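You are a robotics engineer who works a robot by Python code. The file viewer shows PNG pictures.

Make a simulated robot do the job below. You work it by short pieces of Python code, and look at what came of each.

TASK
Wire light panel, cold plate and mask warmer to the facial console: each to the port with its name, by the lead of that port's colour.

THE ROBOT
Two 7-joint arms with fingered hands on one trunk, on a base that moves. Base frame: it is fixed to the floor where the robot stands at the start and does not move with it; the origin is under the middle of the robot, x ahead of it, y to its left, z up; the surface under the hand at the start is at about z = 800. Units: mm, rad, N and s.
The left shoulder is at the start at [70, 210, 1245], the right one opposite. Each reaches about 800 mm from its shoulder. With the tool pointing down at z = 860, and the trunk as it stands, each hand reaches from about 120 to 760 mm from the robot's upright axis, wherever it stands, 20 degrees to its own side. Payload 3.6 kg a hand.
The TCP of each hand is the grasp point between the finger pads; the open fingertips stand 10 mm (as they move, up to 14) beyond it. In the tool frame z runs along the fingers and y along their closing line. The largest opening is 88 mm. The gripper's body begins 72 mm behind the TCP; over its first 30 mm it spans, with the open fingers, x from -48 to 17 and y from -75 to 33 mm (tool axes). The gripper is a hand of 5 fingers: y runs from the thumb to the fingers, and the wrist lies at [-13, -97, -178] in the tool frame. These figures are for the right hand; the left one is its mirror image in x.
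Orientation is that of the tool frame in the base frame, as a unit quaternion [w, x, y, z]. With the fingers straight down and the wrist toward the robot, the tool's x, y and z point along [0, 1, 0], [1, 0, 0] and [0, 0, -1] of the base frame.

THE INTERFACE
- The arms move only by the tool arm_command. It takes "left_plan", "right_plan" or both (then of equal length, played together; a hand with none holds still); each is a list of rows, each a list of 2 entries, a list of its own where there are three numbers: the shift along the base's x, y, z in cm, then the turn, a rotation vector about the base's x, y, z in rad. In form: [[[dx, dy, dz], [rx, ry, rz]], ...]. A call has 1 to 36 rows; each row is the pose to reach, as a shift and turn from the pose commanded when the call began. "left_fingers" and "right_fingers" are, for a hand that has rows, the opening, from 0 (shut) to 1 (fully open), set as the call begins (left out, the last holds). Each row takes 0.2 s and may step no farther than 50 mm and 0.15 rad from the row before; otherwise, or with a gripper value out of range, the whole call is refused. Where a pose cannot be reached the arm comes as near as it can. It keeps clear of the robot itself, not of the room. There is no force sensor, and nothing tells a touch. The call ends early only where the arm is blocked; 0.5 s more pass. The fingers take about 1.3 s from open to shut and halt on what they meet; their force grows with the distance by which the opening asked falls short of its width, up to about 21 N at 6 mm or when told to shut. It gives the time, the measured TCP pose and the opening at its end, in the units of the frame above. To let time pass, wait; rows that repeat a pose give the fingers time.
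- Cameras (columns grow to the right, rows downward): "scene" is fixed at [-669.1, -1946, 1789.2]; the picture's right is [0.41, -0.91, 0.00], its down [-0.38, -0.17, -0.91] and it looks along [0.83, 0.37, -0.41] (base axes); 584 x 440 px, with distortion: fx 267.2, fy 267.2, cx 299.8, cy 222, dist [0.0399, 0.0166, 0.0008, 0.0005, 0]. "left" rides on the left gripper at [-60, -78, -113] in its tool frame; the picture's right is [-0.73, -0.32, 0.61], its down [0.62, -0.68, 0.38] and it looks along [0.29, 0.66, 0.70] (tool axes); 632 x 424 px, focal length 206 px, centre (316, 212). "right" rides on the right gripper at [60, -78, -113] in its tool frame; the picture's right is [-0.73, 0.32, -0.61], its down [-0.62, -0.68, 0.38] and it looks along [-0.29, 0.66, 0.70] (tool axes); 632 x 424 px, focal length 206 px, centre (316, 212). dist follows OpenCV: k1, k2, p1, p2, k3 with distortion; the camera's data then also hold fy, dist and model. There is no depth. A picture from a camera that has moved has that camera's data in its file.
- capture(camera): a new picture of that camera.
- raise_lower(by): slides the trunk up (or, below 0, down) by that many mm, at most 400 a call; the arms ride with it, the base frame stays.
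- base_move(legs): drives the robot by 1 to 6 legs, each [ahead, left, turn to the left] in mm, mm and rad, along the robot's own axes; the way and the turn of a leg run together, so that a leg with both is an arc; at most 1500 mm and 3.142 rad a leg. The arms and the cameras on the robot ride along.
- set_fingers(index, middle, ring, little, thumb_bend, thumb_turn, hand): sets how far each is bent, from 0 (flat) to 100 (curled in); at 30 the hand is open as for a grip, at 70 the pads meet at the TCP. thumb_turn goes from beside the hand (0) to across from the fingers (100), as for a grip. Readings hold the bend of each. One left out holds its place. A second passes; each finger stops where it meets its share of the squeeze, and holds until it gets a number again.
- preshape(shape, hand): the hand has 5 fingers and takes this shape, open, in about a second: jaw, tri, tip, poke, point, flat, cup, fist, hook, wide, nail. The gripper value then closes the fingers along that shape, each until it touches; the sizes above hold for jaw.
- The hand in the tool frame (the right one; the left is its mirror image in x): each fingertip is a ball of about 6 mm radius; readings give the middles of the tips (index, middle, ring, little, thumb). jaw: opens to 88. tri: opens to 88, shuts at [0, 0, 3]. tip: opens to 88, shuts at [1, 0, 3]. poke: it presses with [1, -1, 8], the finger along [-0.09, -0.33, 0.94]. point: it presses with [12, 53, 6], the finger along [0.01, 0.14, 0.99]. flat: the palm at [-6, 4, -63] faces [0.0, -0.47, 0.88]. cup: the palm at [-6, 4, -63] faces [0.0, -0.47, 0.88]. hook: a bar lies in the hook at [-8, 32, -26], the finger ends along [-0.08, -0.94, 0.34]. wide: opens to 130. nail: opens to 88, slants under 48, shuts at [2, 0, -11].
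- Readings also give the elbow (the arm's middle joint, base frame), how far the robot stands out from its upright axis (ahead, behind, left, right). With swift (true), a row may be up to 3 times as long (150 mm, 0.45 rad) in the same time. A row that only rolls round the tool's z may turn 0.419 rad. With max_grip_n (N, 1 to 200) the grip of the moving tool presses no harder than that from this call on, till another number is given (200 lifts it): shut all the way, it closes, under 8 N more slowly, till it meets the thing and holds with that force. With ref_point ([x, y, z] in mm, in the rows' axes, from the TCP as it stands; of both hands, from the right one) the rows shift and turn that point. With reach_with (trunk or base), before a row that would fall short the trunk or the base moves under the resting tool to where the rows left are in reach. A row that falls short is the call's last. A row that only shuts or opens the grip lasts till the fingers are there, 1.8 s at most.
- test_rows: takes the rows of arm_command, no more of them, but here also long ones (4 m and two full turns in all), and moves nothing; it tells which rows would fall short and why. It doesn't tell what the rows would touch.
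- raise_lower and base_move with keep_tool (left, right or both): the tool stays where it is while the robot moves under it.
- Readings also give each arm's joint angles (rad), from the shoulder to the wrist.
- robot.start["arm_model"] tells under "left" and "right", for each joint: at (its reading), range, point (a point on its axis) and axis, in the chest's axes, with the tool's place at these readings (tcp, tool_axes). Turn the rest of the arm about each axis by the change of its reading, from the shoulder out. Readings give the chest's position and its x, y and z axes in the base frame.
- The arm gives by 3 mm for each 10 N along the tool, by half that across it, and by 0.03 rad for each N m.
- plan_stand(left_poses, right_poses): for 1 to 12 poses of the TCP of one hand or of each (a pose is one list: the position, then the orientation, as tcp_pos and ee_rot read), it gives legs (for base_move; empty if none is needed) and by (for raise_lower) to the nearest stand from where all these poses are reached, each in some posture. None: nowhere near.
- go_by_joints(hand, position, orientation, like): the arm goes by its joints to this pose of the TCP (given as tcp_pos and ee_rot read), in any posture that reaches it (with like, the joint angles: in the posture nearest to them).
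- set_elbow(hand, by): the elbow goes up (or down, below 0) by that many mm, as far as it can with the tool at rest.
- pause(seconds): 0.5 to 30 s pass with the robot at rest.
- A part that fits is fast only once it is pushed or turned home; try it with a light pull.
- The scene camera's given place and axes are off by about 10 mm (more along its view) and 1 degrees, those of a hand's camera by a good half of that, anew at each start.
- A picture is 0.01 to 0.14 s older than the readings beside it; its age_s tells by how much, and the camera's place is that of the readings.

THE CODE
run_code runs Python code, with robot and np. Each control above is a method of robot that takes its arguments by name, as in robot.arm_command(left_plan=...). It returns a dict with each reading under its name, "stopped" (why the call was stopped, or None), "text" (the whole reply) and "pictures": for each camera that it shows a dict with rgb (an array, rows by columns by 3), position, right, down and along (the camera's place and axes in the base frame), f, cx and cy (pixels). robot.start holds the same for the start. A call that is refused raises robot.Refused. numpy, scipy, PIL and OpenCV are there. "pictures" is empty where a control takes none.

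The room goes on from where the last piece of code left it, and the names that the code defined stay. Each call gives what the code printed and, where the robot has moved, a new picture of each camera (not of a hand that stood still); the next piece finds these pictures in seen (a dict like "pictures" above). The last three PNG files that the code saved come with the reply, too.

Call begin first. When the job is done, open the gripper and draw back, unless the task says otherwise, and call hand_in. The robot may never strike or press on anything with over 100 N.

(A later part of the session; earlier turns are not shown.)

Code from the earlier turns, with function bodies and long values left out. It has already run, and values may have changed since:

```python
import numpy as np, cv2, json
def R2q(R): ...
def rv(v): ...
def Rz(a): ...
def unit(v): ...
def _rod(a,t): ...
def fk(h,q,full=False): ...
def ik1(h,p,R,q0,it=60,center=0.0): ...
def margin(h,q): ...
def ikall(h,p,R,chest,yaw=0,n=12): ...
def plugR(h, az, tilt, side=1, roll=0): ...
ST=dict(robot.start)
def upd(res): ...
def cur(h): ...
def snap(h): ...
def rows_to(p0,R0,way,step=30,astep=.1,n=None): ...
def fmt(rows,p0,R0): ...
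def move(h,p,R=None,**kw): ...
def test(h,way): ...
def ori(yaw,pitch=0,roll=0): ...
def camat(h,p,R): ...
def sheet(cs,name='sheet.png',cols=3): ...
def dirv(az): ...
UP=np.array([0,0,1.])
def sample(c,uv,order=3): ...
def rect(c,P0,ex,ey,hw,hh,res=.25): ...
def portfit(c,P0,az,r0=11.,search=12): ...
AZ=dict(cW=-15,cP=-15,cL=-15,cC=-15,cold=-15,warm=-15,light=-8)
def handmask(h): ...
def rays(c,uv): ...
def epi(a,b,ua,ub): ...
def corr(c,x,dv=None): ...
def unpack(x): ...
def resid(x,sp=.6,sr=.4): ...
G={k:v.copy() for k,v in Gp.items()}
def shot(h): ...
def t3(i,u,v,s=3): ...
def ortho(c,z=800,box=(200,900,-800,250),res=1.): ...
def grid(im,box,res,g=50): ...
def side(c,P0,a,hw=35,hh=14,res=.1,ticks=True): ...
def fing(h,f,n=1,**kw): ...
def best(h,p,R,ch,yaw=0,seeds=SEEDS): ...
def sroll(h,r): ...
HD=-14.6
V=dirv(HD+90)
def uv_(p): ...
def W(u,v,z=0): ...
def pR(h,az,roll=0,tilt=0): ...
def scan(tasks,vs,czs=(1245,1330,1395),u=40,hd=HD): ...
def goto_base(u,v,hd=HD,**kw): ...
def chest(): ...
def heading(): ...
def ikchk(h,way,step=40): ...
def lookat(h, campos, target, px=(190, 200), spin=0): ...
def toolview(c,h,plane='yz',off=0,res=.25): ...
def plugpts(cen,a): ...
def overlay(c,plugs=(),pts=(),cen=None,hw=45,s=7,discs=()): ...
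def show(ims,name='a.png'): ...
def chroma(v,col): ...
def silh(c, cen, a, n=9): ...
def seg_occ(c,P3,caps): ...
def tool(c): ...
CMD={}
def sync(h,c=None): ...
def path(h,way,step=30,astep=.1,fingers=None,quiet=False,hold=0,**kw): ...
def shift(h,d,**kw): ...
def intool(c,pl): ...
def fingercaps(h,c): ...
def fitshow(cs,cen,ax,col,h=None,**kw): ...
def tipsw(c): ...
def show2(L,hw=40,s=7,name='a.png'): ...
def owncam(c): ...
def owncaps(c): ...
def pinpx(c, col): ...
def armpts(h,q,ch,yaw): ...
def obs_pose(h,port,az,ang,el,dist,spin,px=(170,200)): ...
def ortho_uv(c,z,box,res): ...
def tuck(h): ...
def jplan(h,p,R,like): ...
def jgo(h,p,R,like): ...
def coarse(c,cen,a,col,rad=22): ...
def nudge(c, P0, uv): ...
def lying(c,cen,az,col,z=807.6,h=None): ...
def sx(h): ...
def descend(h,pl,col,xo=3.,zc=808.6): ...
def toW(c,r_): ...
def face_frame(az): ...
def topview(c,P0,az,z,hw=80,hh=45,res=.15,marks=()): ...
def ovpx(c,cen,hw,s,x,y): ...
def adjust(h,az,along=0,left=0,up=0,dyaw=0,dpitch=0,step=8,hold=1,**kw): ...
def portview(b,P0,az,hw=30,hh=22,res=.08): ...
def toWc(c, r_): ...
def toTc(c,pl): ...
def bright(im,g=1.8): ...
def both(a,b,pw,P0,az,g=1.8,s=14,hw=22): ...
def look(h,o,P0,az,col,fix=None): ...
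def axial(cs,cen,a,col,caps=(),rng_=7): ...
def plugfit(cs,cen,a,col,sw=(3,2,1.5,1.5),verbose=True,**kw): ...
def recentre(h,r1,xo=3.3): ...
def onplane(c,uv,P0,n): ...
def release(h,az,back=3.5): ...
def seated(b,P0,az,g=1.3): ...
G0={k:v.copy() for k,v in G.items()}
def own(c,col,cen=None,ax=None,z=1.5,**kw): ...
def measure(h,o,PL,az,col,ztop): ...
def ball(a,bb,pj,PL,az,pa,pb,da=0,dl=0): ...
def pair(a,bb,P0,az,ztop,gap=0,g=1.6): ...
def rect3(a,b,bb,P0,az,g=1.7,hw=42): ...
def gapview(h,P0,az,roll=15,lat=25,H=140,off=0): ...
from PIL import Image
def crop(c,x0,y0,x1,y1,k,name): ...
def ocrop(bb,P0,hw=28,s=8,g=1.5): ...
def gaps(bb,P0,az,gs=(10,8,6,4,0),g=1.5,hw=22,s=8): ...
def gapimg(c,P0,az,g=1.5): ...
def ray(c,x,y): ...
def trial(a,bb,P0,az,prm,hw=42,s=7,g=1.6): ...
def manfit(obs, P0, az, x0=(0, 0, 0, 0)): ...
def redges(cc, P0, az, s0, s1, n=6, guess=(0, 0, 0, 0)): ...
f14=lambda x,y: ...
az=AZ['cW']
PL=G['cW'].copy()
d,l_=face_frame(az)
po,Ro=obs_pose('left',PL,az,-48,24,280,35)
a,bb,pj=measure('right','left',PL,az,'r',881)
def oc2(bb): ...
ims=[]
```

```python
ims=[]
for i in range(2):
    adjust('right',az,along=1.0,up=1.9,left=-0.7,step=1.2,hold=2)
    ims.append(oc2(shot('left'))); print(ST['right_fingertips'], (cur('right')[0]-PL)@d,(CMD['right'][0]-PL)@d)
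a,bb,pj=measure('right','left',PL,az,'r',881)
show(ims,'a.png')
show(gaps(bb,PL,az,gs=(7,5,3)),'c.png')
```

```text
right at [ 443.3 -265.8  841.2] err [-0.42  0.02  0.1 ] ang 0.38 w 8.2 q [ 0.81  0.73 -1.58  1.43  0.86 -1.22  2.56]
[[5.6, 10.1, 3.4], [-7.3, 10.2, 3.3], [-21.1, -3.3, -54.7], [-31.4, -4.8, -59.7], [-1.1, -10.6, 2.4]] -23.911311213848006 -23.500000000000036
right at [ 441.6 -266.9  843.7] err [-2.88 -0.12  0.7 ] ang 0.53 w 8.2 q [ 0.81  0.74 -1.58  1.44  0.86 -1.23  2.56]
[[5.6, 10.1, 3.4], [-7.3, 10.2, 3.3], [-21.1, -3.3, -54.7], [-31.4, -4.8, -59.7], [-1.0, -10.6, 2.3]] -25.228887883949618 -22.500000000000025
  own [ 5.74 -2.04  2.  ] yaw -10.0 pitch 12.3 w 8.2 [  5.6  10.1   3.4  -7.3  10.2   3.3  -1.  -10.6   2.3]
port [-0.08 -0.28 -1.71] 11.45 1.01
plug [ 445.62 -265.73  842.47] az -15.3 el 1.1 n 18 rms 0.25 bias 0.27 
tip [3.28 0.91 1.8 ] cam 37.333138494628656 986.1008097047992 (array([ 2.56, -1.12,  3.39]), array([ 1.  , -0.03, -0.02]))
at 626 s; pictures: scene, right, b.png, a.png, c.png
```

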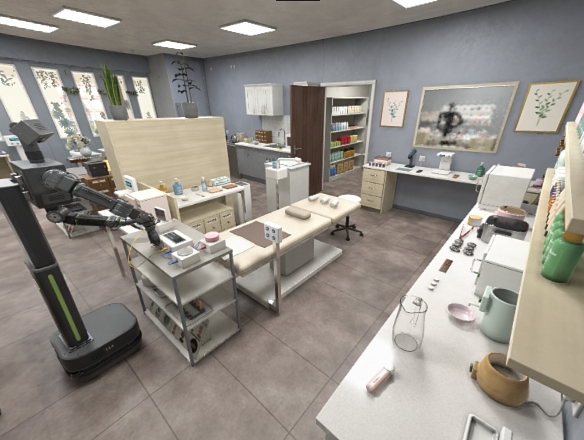

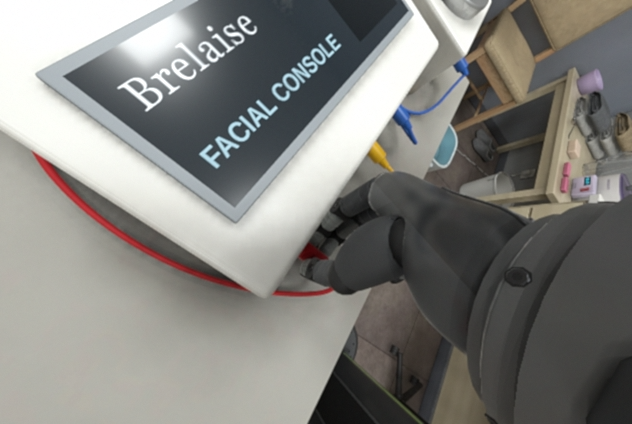

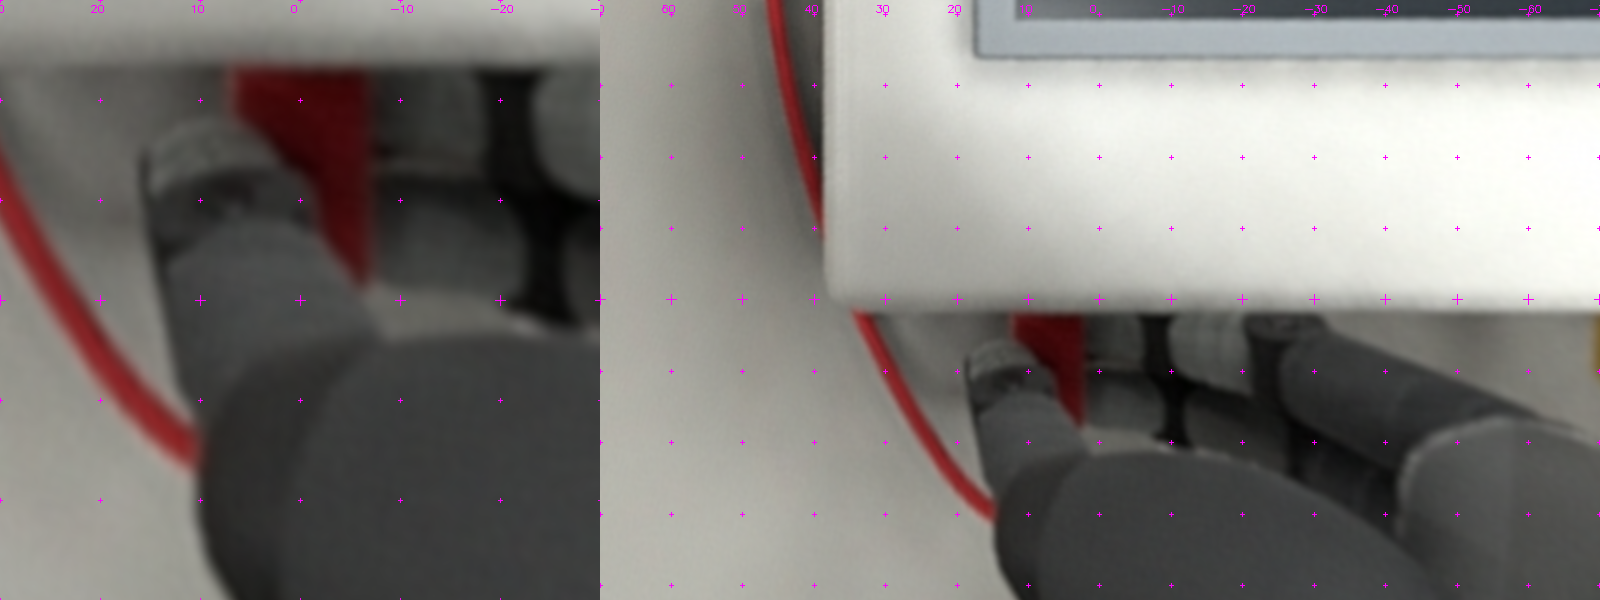

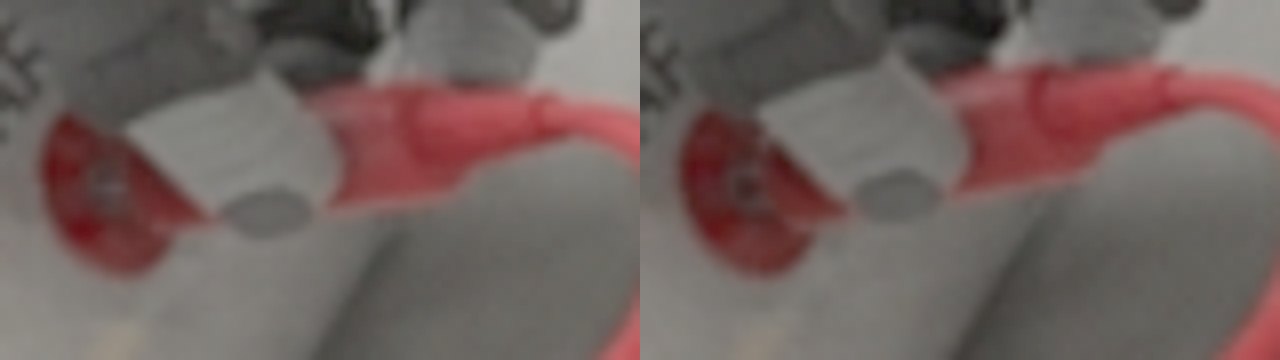

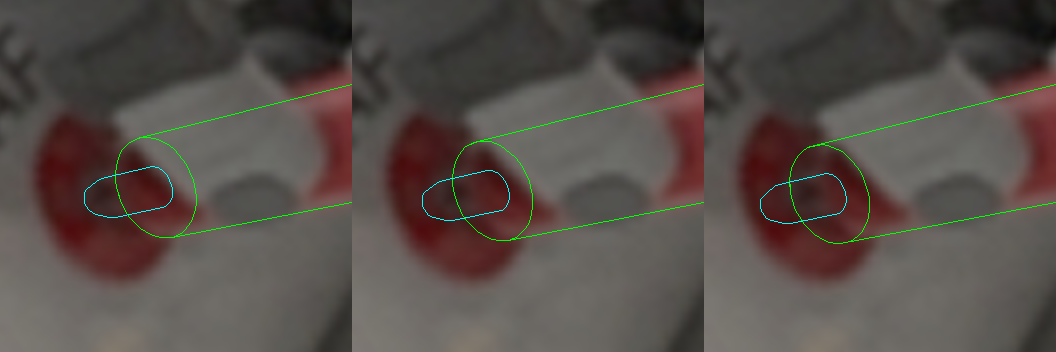

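```python
ims=[]
for i in range(3):
    kw=dict(max_grip_n=16) if i==0 else {}
    adjust('right',az,along=1.5,up=-1.0 if i==0 else 0,left=0.5 if i==0 else 0,step=1.5,hold=1,**kw)
    ims.append(oc2(shot('left'))); print(ST['right_fingertips'], (cur('right')[0]-PL)@d,(CMD['right'][0]-PL)@d)
show(ims,'a.png')
```

```text
right at [ 443.5 -268.   843.1] err [-2.56 -1.28  1.1 ] ang 0.52 w 8.1 q [ 0.81  0.73 -1.58  1.43  0.86 -1.22  2.55]
[[5.6, 10.1, 3.4], [-7.3, 10.2, 3.3], [-21.1, -3.3, -54.7], [-31.4, -4.8, -59.7], [-1.5, -11.6, 2.2]] -23.09471350852575 -21.000000000000036
right at [ 444.1 -267.5  842.6] err [-3.4  -0.35  0.6 ] ang 0.5 w 8.0 q [ 0.81  0.73 -1.57  1.42  0.87 -1.22  2.55]
[[5.6, 10.1, 3.4], [-7.3, 10.2, 3.3], [-21.1, -3.3, -54.7], [-31.4, -4.8, -59.7], [-2.1, -10.0, 2.5]] -22.661429339956776 -19.500000000000046
right at [ 445.8 -267.9  841.9] err [-3.14 -0.33 -0.1 ] ang 0.51 w 6.6 q [ 0.81  0.73 -1.57  1.41  0.87 -1.22  2.55]
[[7.0, 9.8, 3.3], [-7.3, 10.2, 3.3], [-21.1, -3.3, -54.7], [-31.4, -4.8, -59.7], [-2.9, -11.0, 3.2]] -20.917829652799295 -18.000000000000057
at 628 s; pictures: scene, a.png
```

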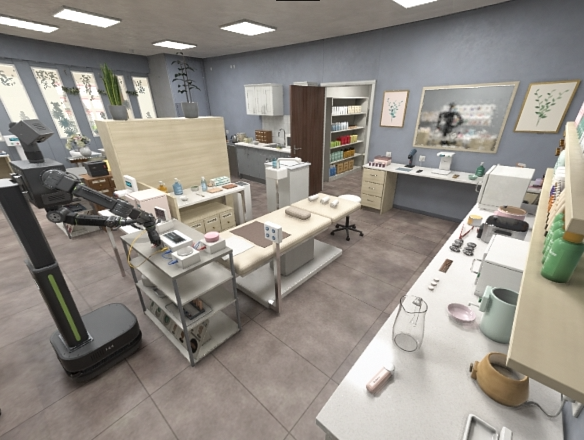

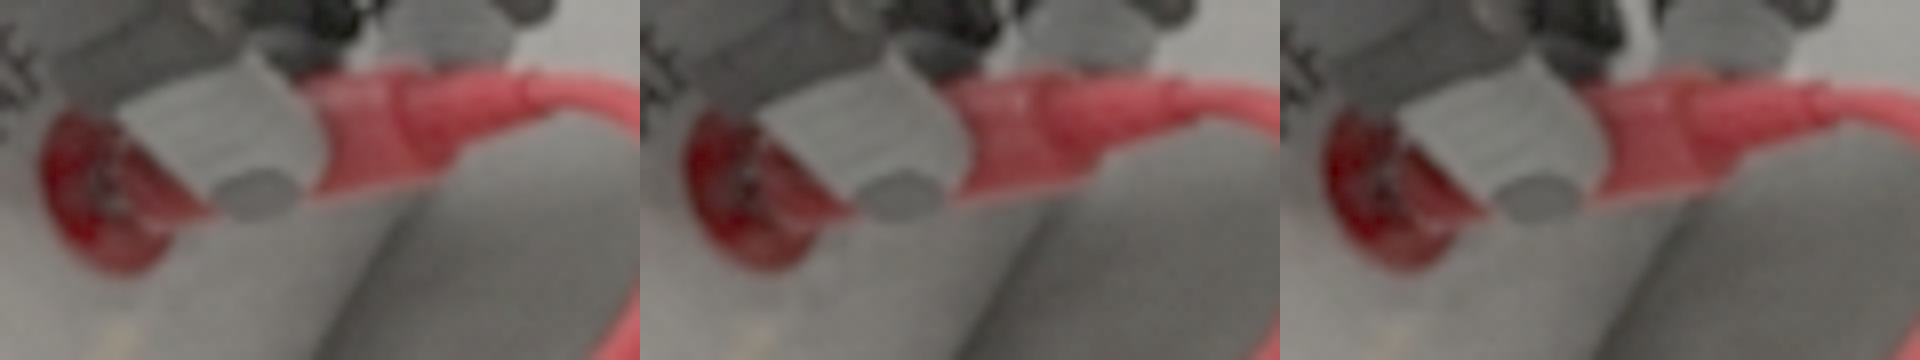

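```python
ims=[]
for i in range(3):
    adjust('right',az,along=1.5,step=1.5,hold=1)
    ims.append(oc2(shot('left'))); print(ST['right_fingertips'], (cur('right')[0]-PL)@d,(CMD['right'][0]-PL)@d)
show(ims,'a.png')
```

```text
right at [ 445.3 -267.1  842.2] err [-5.08  0.9   0.2 ] ang 0.51 w 6.8 q [ 0.81  0.73 -1.57  1.41  0.87 -1.22  2.54]
[[7.0, 9.8, 3.3], [-7.5, 9.6, 3.9], [-21.1, -3.3, -54.7], [-31.4, -4.8, -59.7], [-2.0, -11.8, 2.0]] -21.624451795996517 -16.500000000000068
right at [ 447.1 -268.2  843.9] err [-4.72  0.23  1.9 ] ang 0.52 w 6.7 q [ 0.82  0.72 -1.57  1.41  0.87 -1.23  2.54]
[[7.0, 9.8, 3.3], [-7.2, 9.7, 3.1], [-21.1, -3.3, -54.7], [-31.4, -4.8, -59.7], [-1.1, -11.2, 2.0]] -19.586159394059454 -15.000000000000075
right at [ 450.5 -268.8  843.9] err [-2.75  0.05  1.9 ] ang 0.42 w 6.9 q [ 0.82  0.72 -1.57  1.4   0.87 -1.22  2.53]
[[7.0, 9.8, 3.3], [-7.2, 9.7, 3.1], [-21.1, -3.3, -54.7], [-31.4, -4.8, -59.7], [-0.9, -10.7, 2.2]] -16.155763088685255 -13.500000000000083
at 630 s; pictures: scene, right, a.png
```

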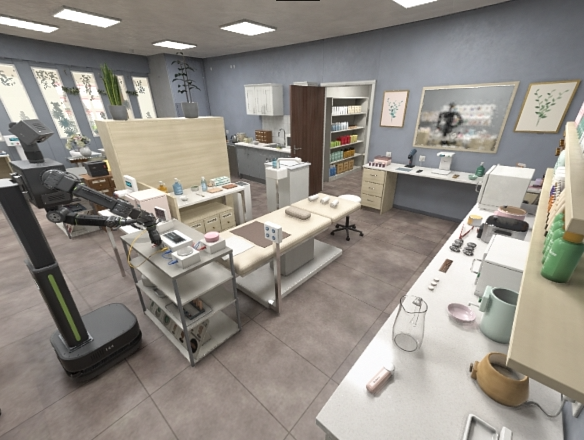

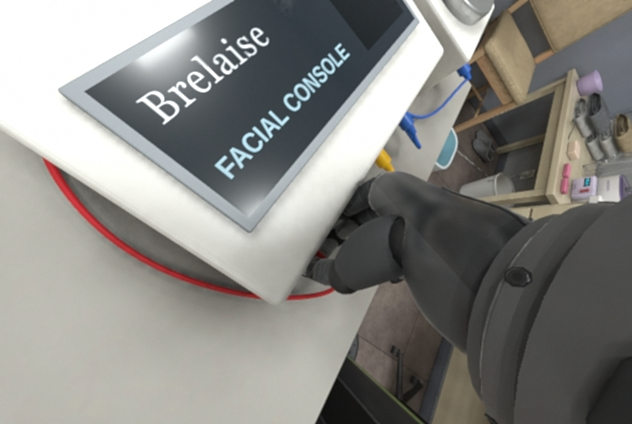

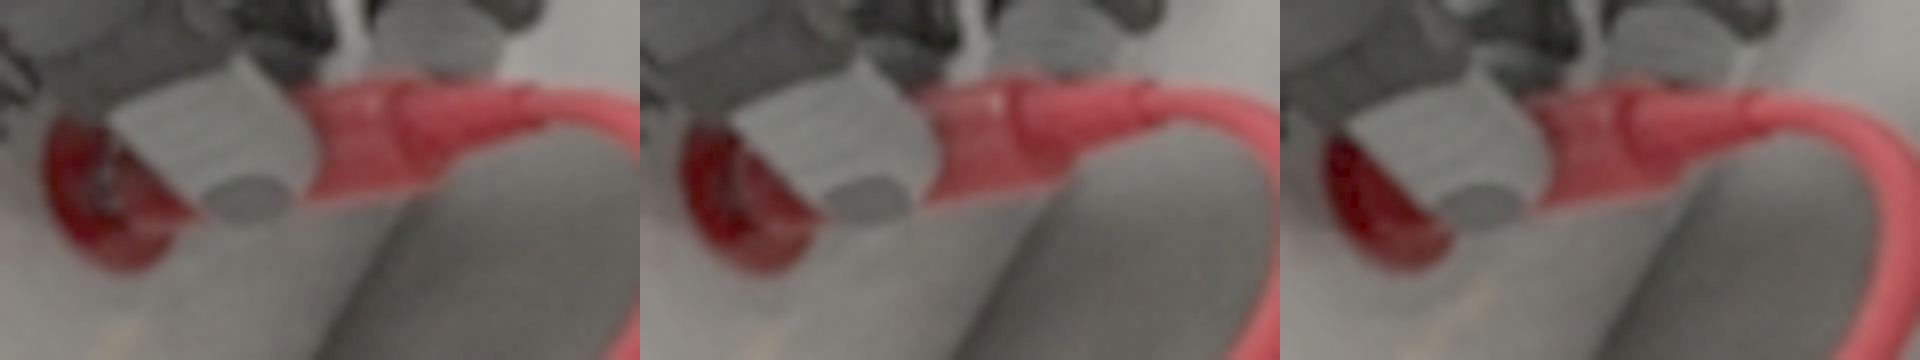

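```python
adjust('right',az,along=1.0,step=1.5,hold=1)
i1=oc2(shot('left')); print((cur('right')[0]-PL)@d,(CMD['right'][0]-PL)@d)
release('right',az,back=2.5)
print(uv_(cur('right')[0]),ST['right_width'])
bb=shot('left'); show([i1,oc2(bb)],'a.png'); crop(bb,380,100,632,300,5,'l.png')
```

```text
right at [ 450.7 -268.5  843.1] err [-3.51  0.64  1.1 ] ang 0.42 w 8.1 q [ 0.82  0.72 -1.57  1.39  0.87 -1.22  2.53]
-16.04920374512281 -12.500000000000082
right at [ 423.3 -278.6  884. ] err [ 0.24 -1.11  0.28] ang 0.17 w 27.0 q [ 0.83  0.88 -1.54  1.64  0.86 -1.3   2.59]
[ 479.86 -162.9   884.  ] 27.0
at 635 s; pictures: scene, right, a.png, l.png
```

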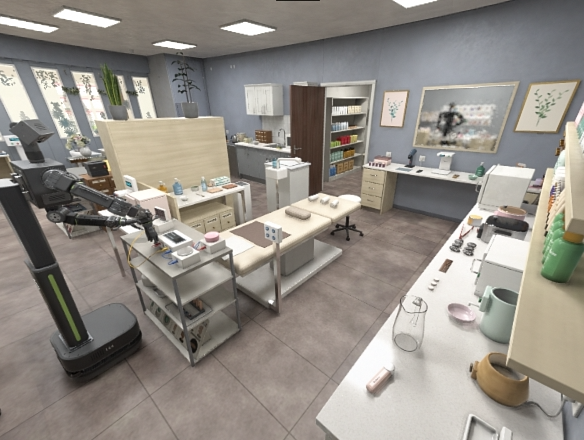

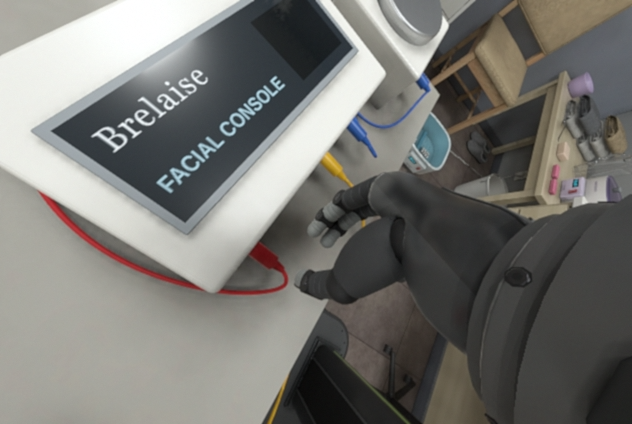

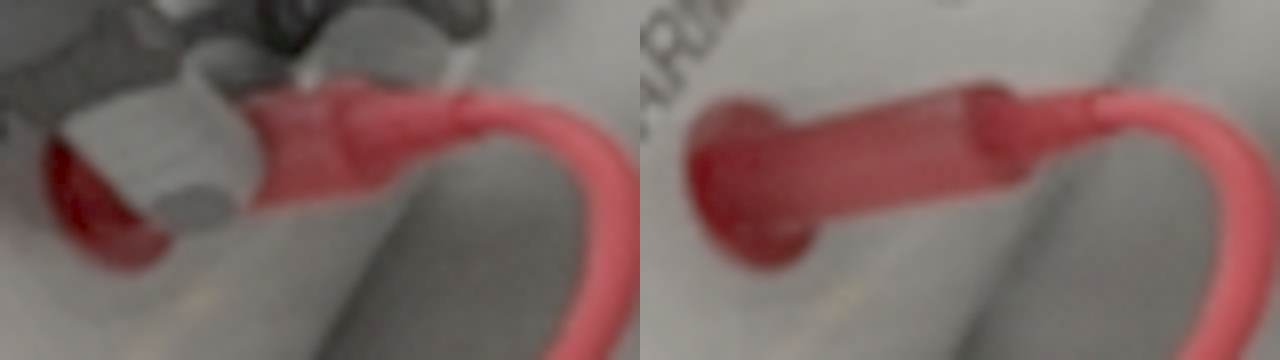

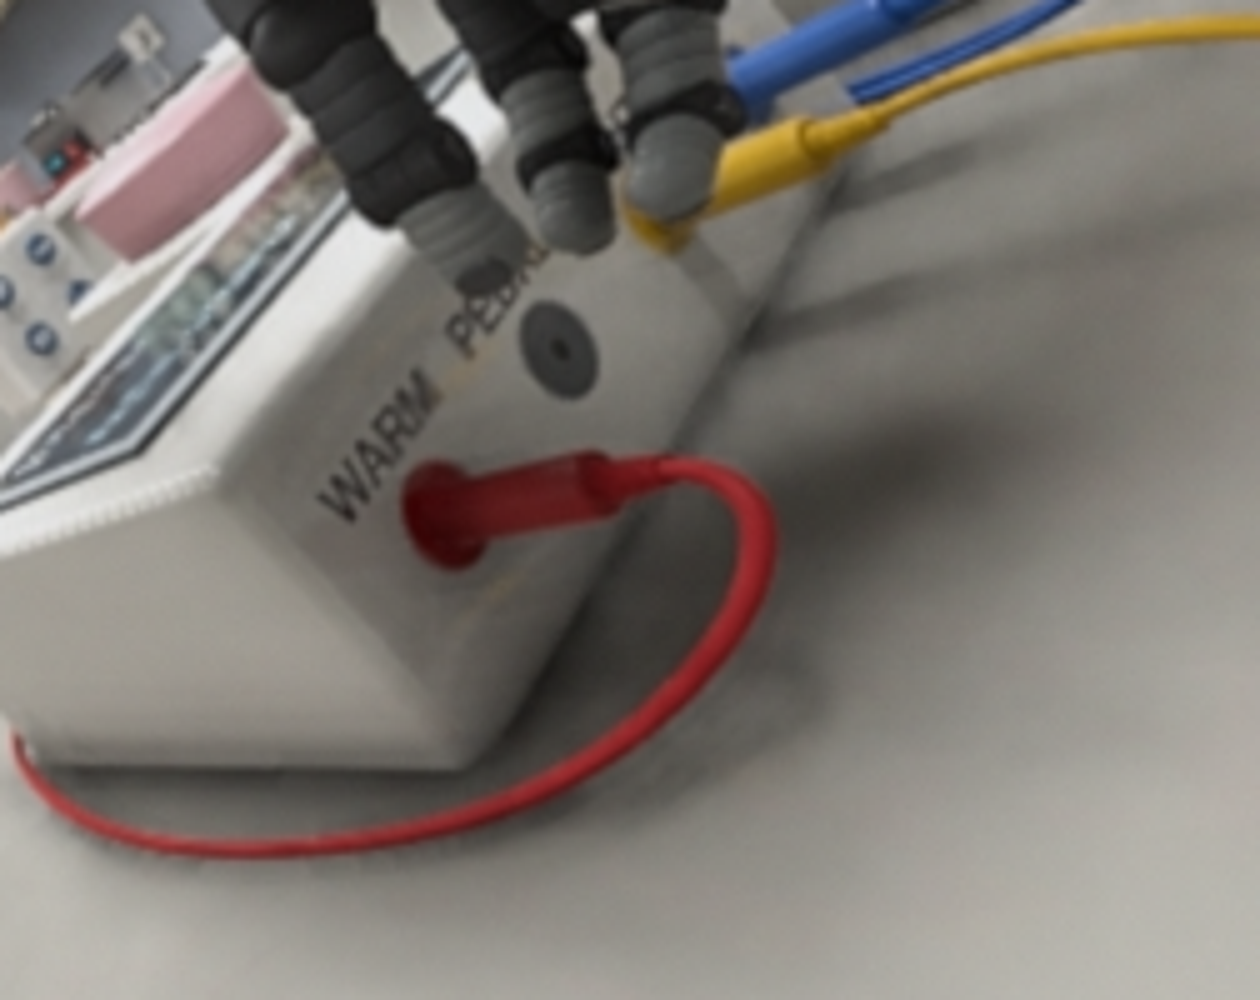

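```python
bu,bv=uv_(np.r_[ST['robot x, y, heading'][:2],0])[:2]
path('left',[(po+UP*80+V*100,Ro),(W(bu+420,bv+210,1060),ori(HD,27))],step=40)
def lookdown(h,P0,az,roll=22,back=7,z=875,lat=0):
    d,l_=face_frame(az); R=pR(h,az,roll)
    co=R@np.array([60 if h=='right' else -60,-78,-113.])
    t=P0-d*back+l_*lat-co; t=t+l_*(co@l_)*0.0; t[2]=z
    return t,R
ims=[]
for k in ('cW','cL','cC'):
    t,Rl=lookdown('right',G[k],AZ[k],back=7,z=872,lat=30)
    print(k,uv_(t)); 
    if ikchk('right',[(t,Rl)])[0]>1: print('short'); continue
    move('right',t,Rl,step=20,hold=1)
    c=shot('right'); print((c['position']-G[k])@face_frame(AZ[k])[0])
    ims.append(gapimg(c,G[k]-face_frame(AZ[k])[0]*12,AZ[k],g=1.3))
show(ims)
```

```text
left at [ 538.5  178.3 1058.4] err [ 1.23  0.25 -1.6 ] ang 0.29 w 17.4 q [-0.38  0.36 -0.15  2.36 -0.13 -0.85  0.44]
cW [ 452.93 -143.7   872.  ]
right at [ 401.8 -255.   873.6] err [-0.28 -1.77  1.6 ] ang 0.12 w 27.0 q [ 0.8   0.87 -1.59  1.7   0.81 -1.3   2.68]
-4.95852688205189
cL [ 449.06 -259.71  872.  ]
right at [ 370.2 -365.7  871.8] err [ 1.11 -1.18 -0.2 ] ang 0.45 w 27.0 q [ 0.79  1.08 -1.59  1.62  0.89 -1.1   2.45]
-4.848392457467358
cC [ 447.13 -317.79  872.  ]
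right at [ 353.5 -422.1  874.6] err [ 0.91 -1.86  2.6 ] ang 0.45 w 27.0 q [ 0.78  1.16 -1.57  1.53  0.96 -1.    2.29]
-3.7618190979360593
at 642 s; pictures: scene, right, left, a.png
```

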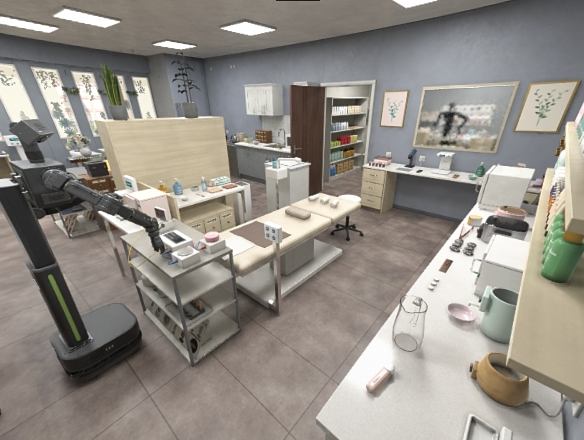

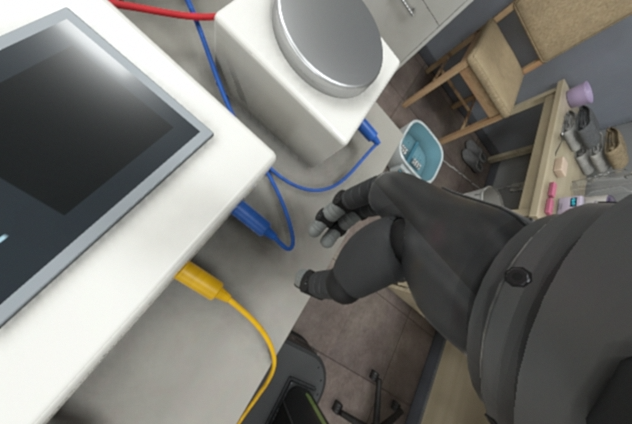

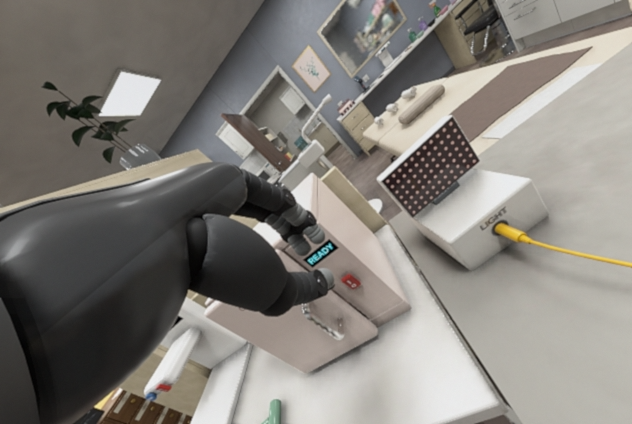

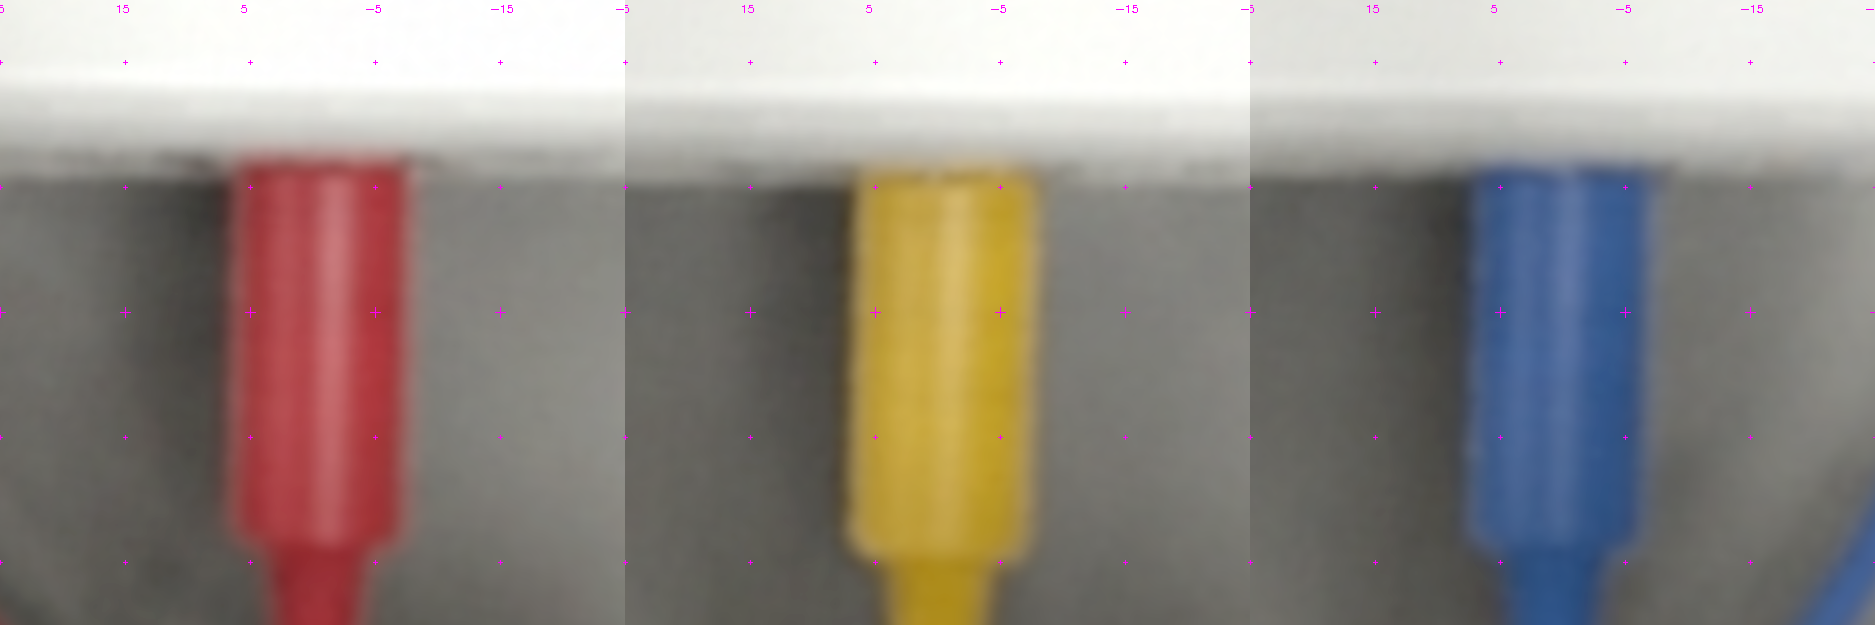

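```python
way=[(W(447,-300,950),pR('right',az,22)),(W(470,-200,1000),pR('right',30,10)),(W(bu+430,bv-215,1040),ori(HD,25))]
test('right',way); path('right',way,step=40)
r=goto_base(55,-70); CMD.clear()
print(uv_(cur('left')[0]),uv_(cur('right')[0]),ST['left_joint angles'],ST['left_elbow'])
azl=AZ['light']; print(uv_(G['light']),azl)
t,Rl=lookdown('left',G['light'],azl,back=7,z=875,lat=-30)
print(uv_(t))
way=[(W(500,170,990),pR('left',-90,0)),(W(520,175,950),pR('left',-50,12)),(t+UP*40,Rl),(t,Rl)]
print(ikchk('left',way)); test('left',way)
```

```text
every row is in reach
right fingertips at the last pose, as now bent (base frame): [[459.0, -233.0, 1044.0], [455.0, -246.0, 1044.0], [409.0, -249.0, 1077.0], [403.0, -258.0, 1082.0], [423.0, -230.0, 1027.0]]
right at [ 439.3 -236.8 1041.2] err [-0.52 -1.05  1.2 ] ang 0.15 w 27.0 q [ 0.9   1.18 -1.78  2.32 -0.41 -1.21  1.82]
base [ 53.2 -74.5] -15.2 out [460.0, 267.0, 375.0, 551.0]
[ 481.74  123.83 1059.8 ] [ 477.03 -301.6  1039.2 ] [-0.374, 0.356, -0.148, 2.358, -0.133, -0.855, 0.44] [104.9, 221.6, 1103.7]
[612.94 159.86 840.99] -7.2
[546.5  151.22 875.  ]
(np.float64(53.5), np.float64(0.03), array([ 0.42, -0.37,  0.58,  1.25, -0.79, -1.38,  1.36]))
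every row is in reach
left fingertips at the last pose, as now bent (base frame): [[576.0, 21.0, 867.0], [562.0, 23.0, 867.0], [548.0, 24.0, 921.0], [538.0, 26.0, 925.0], [565.0, -5.0, 878.0]]
at 649 s; pictures: scene, right, left
```

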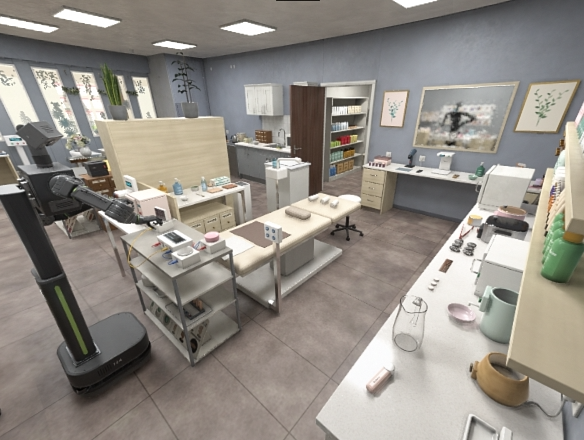

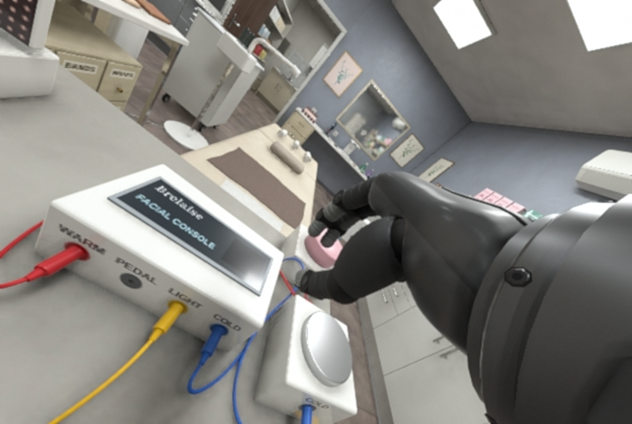

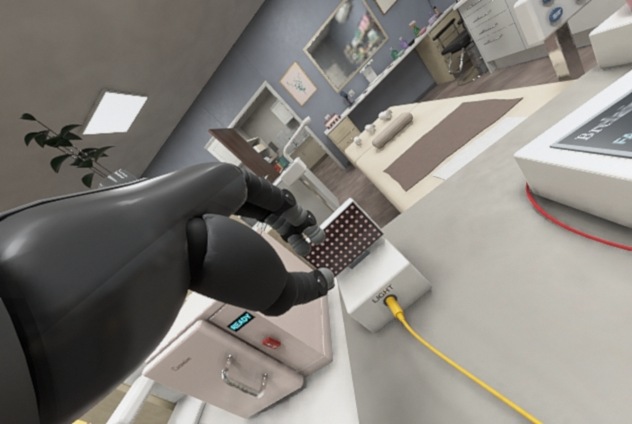

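```python
path('left',way[:1],step=40)
r=robot.set_elbow(hand='left',by=130); upd(r); CMD.clear()
print(ST['left_elbow'],ST['left_joint angles'])
print(ikchk('left',way[1:])); test('left',way[1:])
```

```text
left at [528.   39.1 990. ] err [1.29 0.62 0.  ] ang 0.4 w 17.4 q [-0.09  0.27 -0.1   2.08 -0.01 -1.37  0.47]
[304.6, 312.8, 1211.5] [0.389, 0.981, -0.937, 2.084, 0.244, -1.269, 1.319]
(np.float64(0.0), np.float64(0.18), array([ 1.02,  0.6 , -1.74,  1.28,  1.07, -1.23,  2.6 ]))
every row is in reach
left fingertips at the last pose, as now bent (base frame): [[572.0, 20.0, 866.0], [558.0, 22.0, 866.0], [544.0, 23.0, 921.0], [534.0, 24.0, 925.0], [561.0, -7.0, 878.0]]
at 652 s; pictures: scene, left
```

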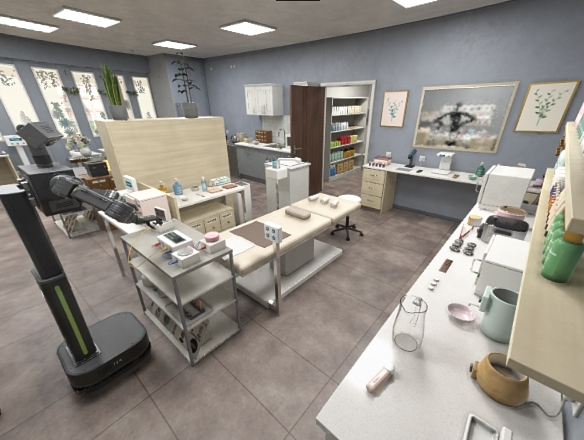

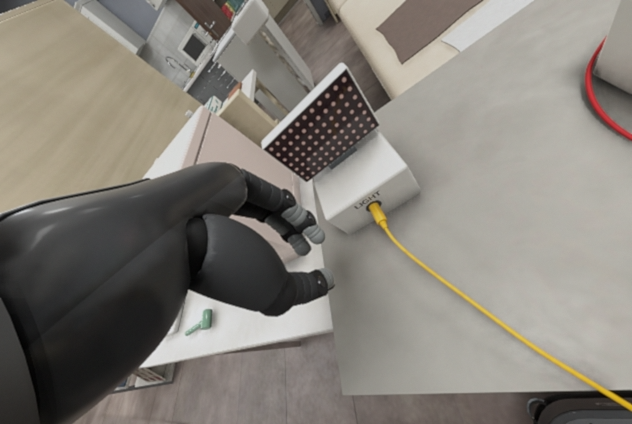

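```python
path('left',way[1:],step=30,hold=1)
dl,ll=face_frame(azl)
l=shot('left'); print((l['position']-G['light'])@dl)
i1=gapimg(l,G['light']-dl*12,azl,g=1.3)
shift('left',-dl*6,step=6,hold=1)
l=shot('left'); print((l['position']-G['light'])@dl)
i2=gapimg(l,G['light']-dl*12,azl,g=1.3)
show([i1,i2])
```

```text
left at [565.3   8.2 877.7] err [-1.67 -0.39  2.7 ] ang 0.46 w 17.4 q [ 1.09  0.61 -1.83  1.32  1.11 -1.2   2.63]
-7.322673446486036
left at [558.9   8.6 875.7] err [-2.12 -0.74  0.7 ] ang 0.28 w 17.4 q [ 1.09  0.61 -1.85  1.34  1.11 -1.19  2.66]
-12.543450440947874
at 657 s; pictures: scene, left, a.png
```

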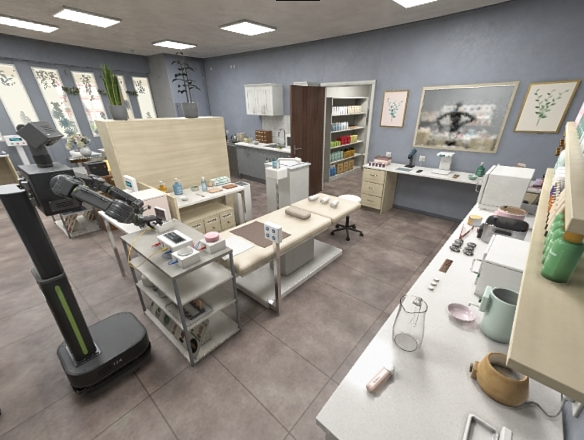

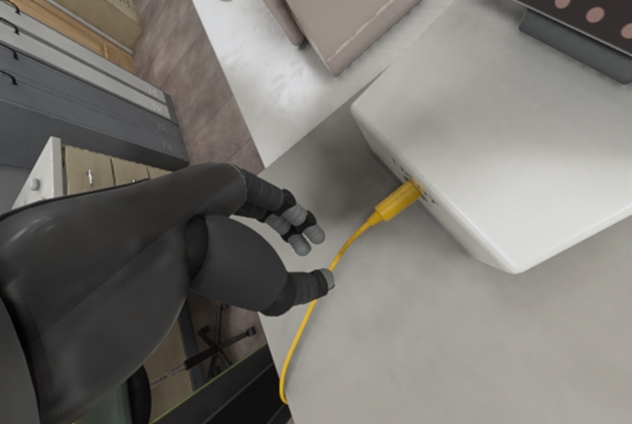

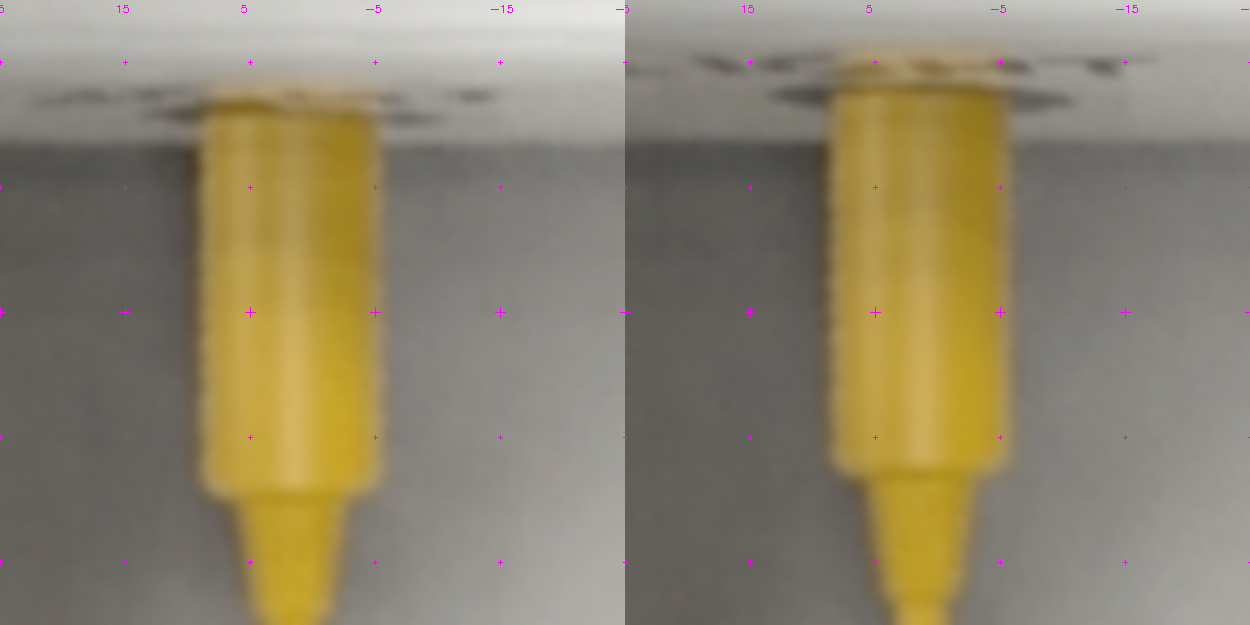

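```python
bu,bv=uv_(np.r_[ST['robot x, y, heading'][:2],0])[:2]
way=[(t+UP*60-dl*15,Rl),(W(510,175,980),pR('left',-50,12)),(W(490,160,1020),pR('left',-95,0)),(W(bu+420,bv+215,1060),ori(HD,25))]
test('left',way); path('left',way,step=40)
s0=robot.start['pictures']; print(s0.keys())
s1=robot.capture(camera='scene')['pictures']['scene']
def cr(A,box,k): return np.asarray(Image.fromarray(A).crop(box).resize(((box[2]-box[0])*k,(box[3]-box[1])*k),Image.BICUBIC))
box=(130,205,240,285)
show([cr(s0['scene']['rgb'],box,8),cr(s1['rgb'],box,8)])
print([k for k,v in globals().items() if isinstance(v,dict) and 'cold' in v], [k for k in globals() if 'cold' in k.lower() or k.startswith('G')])
```

```text
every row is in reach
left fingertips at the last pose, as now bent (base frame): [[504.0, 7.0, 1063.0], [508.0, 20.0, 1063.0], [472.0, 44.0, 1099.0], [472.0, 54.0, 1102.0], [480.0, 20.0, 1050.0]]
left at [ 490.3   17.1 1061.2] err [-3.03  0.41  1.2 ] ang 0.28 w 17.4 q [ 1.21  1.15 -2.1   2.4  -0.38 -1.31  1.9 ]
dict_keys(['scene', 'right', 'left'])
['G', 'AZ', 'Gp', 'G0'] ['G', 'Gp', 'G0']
at 663 s; pictures: scene, left, a.png
```

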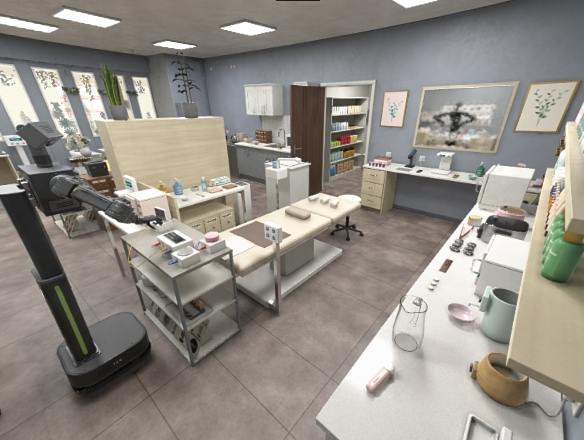

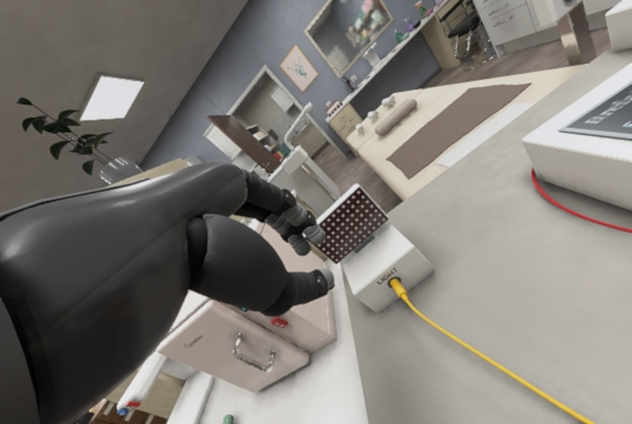

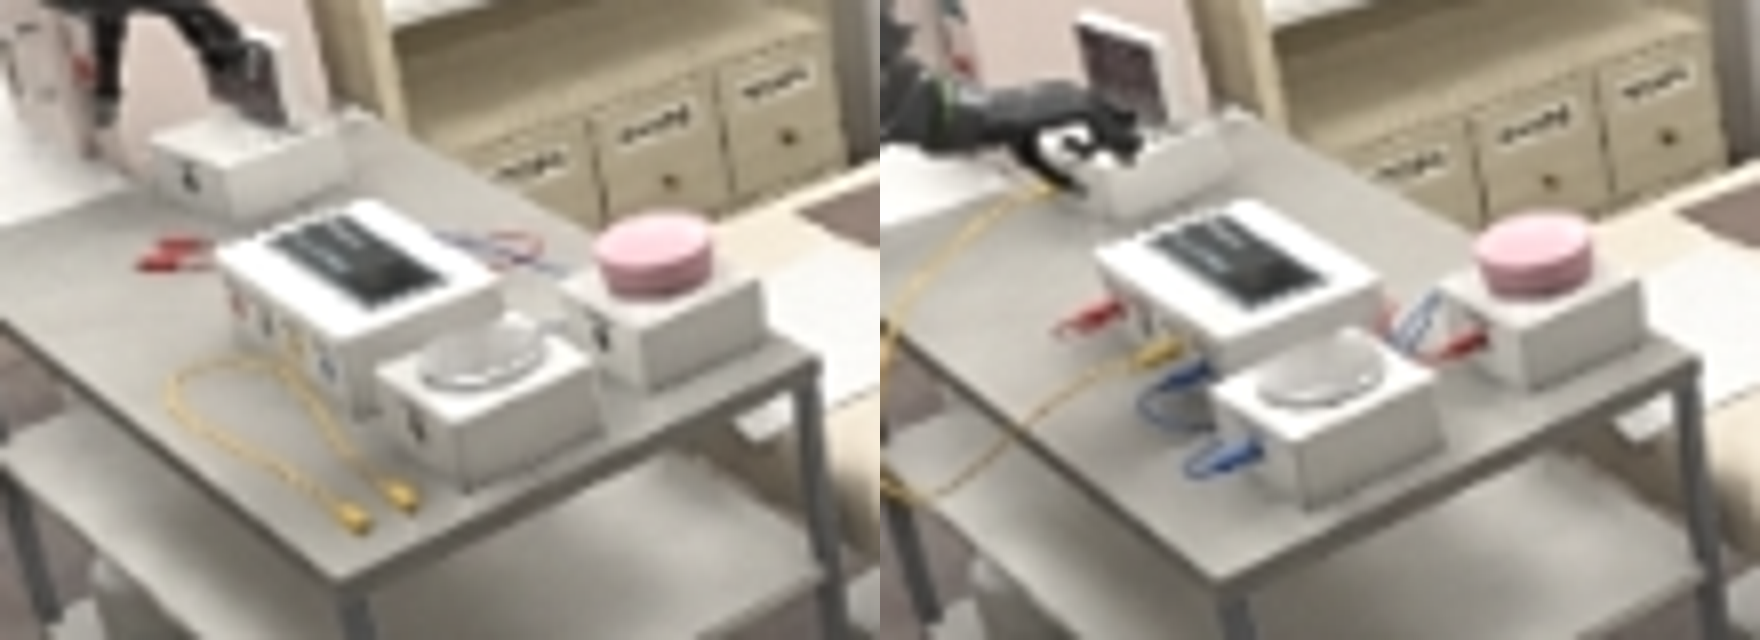

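```python
print('cold plate shift',np.linalg.norm((G['cold']-G0['cold'])[:2]),{k:np.round(np.linalg.norm((G[k]-G0[k])[:2]),1) for k in G})
r=goto_base(55,-215); CMD.clear()
azw=AZ['warm']; dw,lw=face_frame(azw)
t,Rl=lookdown('right',G['warm'],azw,back=9,z=915,lat=25)
way=[(W(540,-440,1010),pR('right',60,8)),(W(590,-455,970),pR('right',15,20)),(t,Rl)]
print(uv_(t),ikchk('right',way)); test('right',way)
```

```text
cold plate shift 37.52919652122238 {'cW': np.float64(0.0), 'cP': np.float64(0.0), 'cL': np.float64(0.0), 'cC': np.float64(0.0), 'cold': np.float64(37.5), 'warm': np.float64(1.5), 'light': np.float64(0.0)}
base [  55.03 -216.42] -15.1 out [460.0, 267.0, 546.0, 551.0]
[ 624.84 -460.67  915.  ] (np.float64(0.0), np.float64(0.21), array([ 1.15,  0.48, -1.75,  0.97,  1.22, -1.21,  2.23]))
every row is in reach
right fingertips at the last pose, as now bent (base frame): [[491.0, -621.0, 905.0], [478.0, -617.0, 905.0], [465.0, -609.0, 960.0], [455.0, -608.0, 966.0], [494.0, -584.0, 920.0]]
at 665 s; pictures: scene, right, left
```

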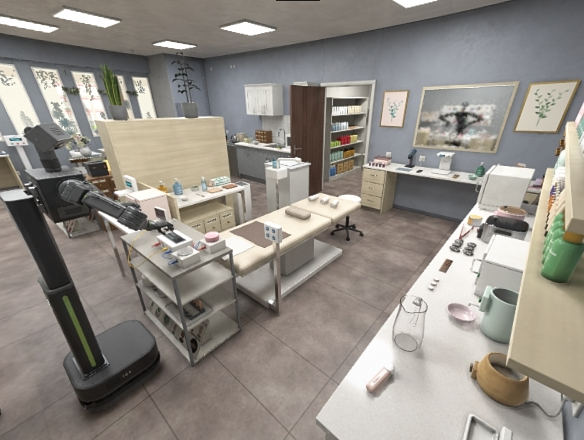

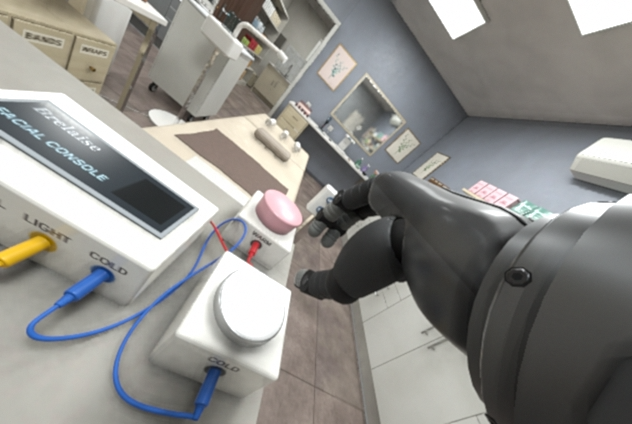

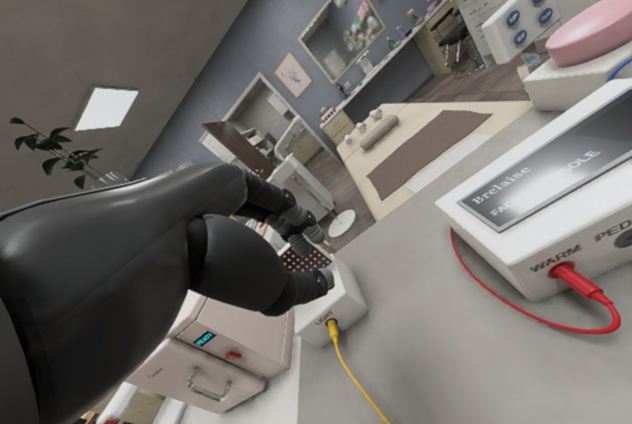

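```python
path('right',way,step=30,hold=1)
c=shot('right'); print((c['position']-G['warm'])@dw)
i1=gapimg(c,G['warm']-dw*12,azw,g=1.3); cw=c
azc=AZ['cold']; dc,lc=face_frame(azc)
t2,R2=lookdown('right',G['cold'],azc,back=8,z=880,lat=30)
way2=[(t+UP*25,Rl),(np.r_[t2[:2],925],R2),(t2,R2)]
print(ikchk('right',way2))
path('right',way2,step=30,hold=1)
c=shot('right'); print((c['position']-G['cold'])@dc)
i2=gapimg(c,G['cold']-dc*12,azc,g=1.3)
show([i1,i2]); Image.fromarray(cw['rgb']).resize((1264,848),Image.LANCZOS).save('r.png')
```

```text
right at [ 489.4 -603.1  915.1] err [0.86 0.2  0.1 ] ang 0.33 w 27.0 q [ 1.09  0.5  -1.62  0.99  1.12 -1.26  2.22]
-7.4884929095697395
(np.float64(0.0), np.float64(0.09), array([ 0.7 ,  0.97, -1.54,  1.86,  0.71, -1.32,  2.67]))
right at [ 274.1 -565.3  883.2] err [ 1.19 -1.73  3.2 ] ang 0.32 w 27.0 q [ 1.02  0.95 -1.95  1.87  0.8  -1.19  2.82]
-7.855612062094001
at 673 s; pictures: scene, right, a.png, r.png
```

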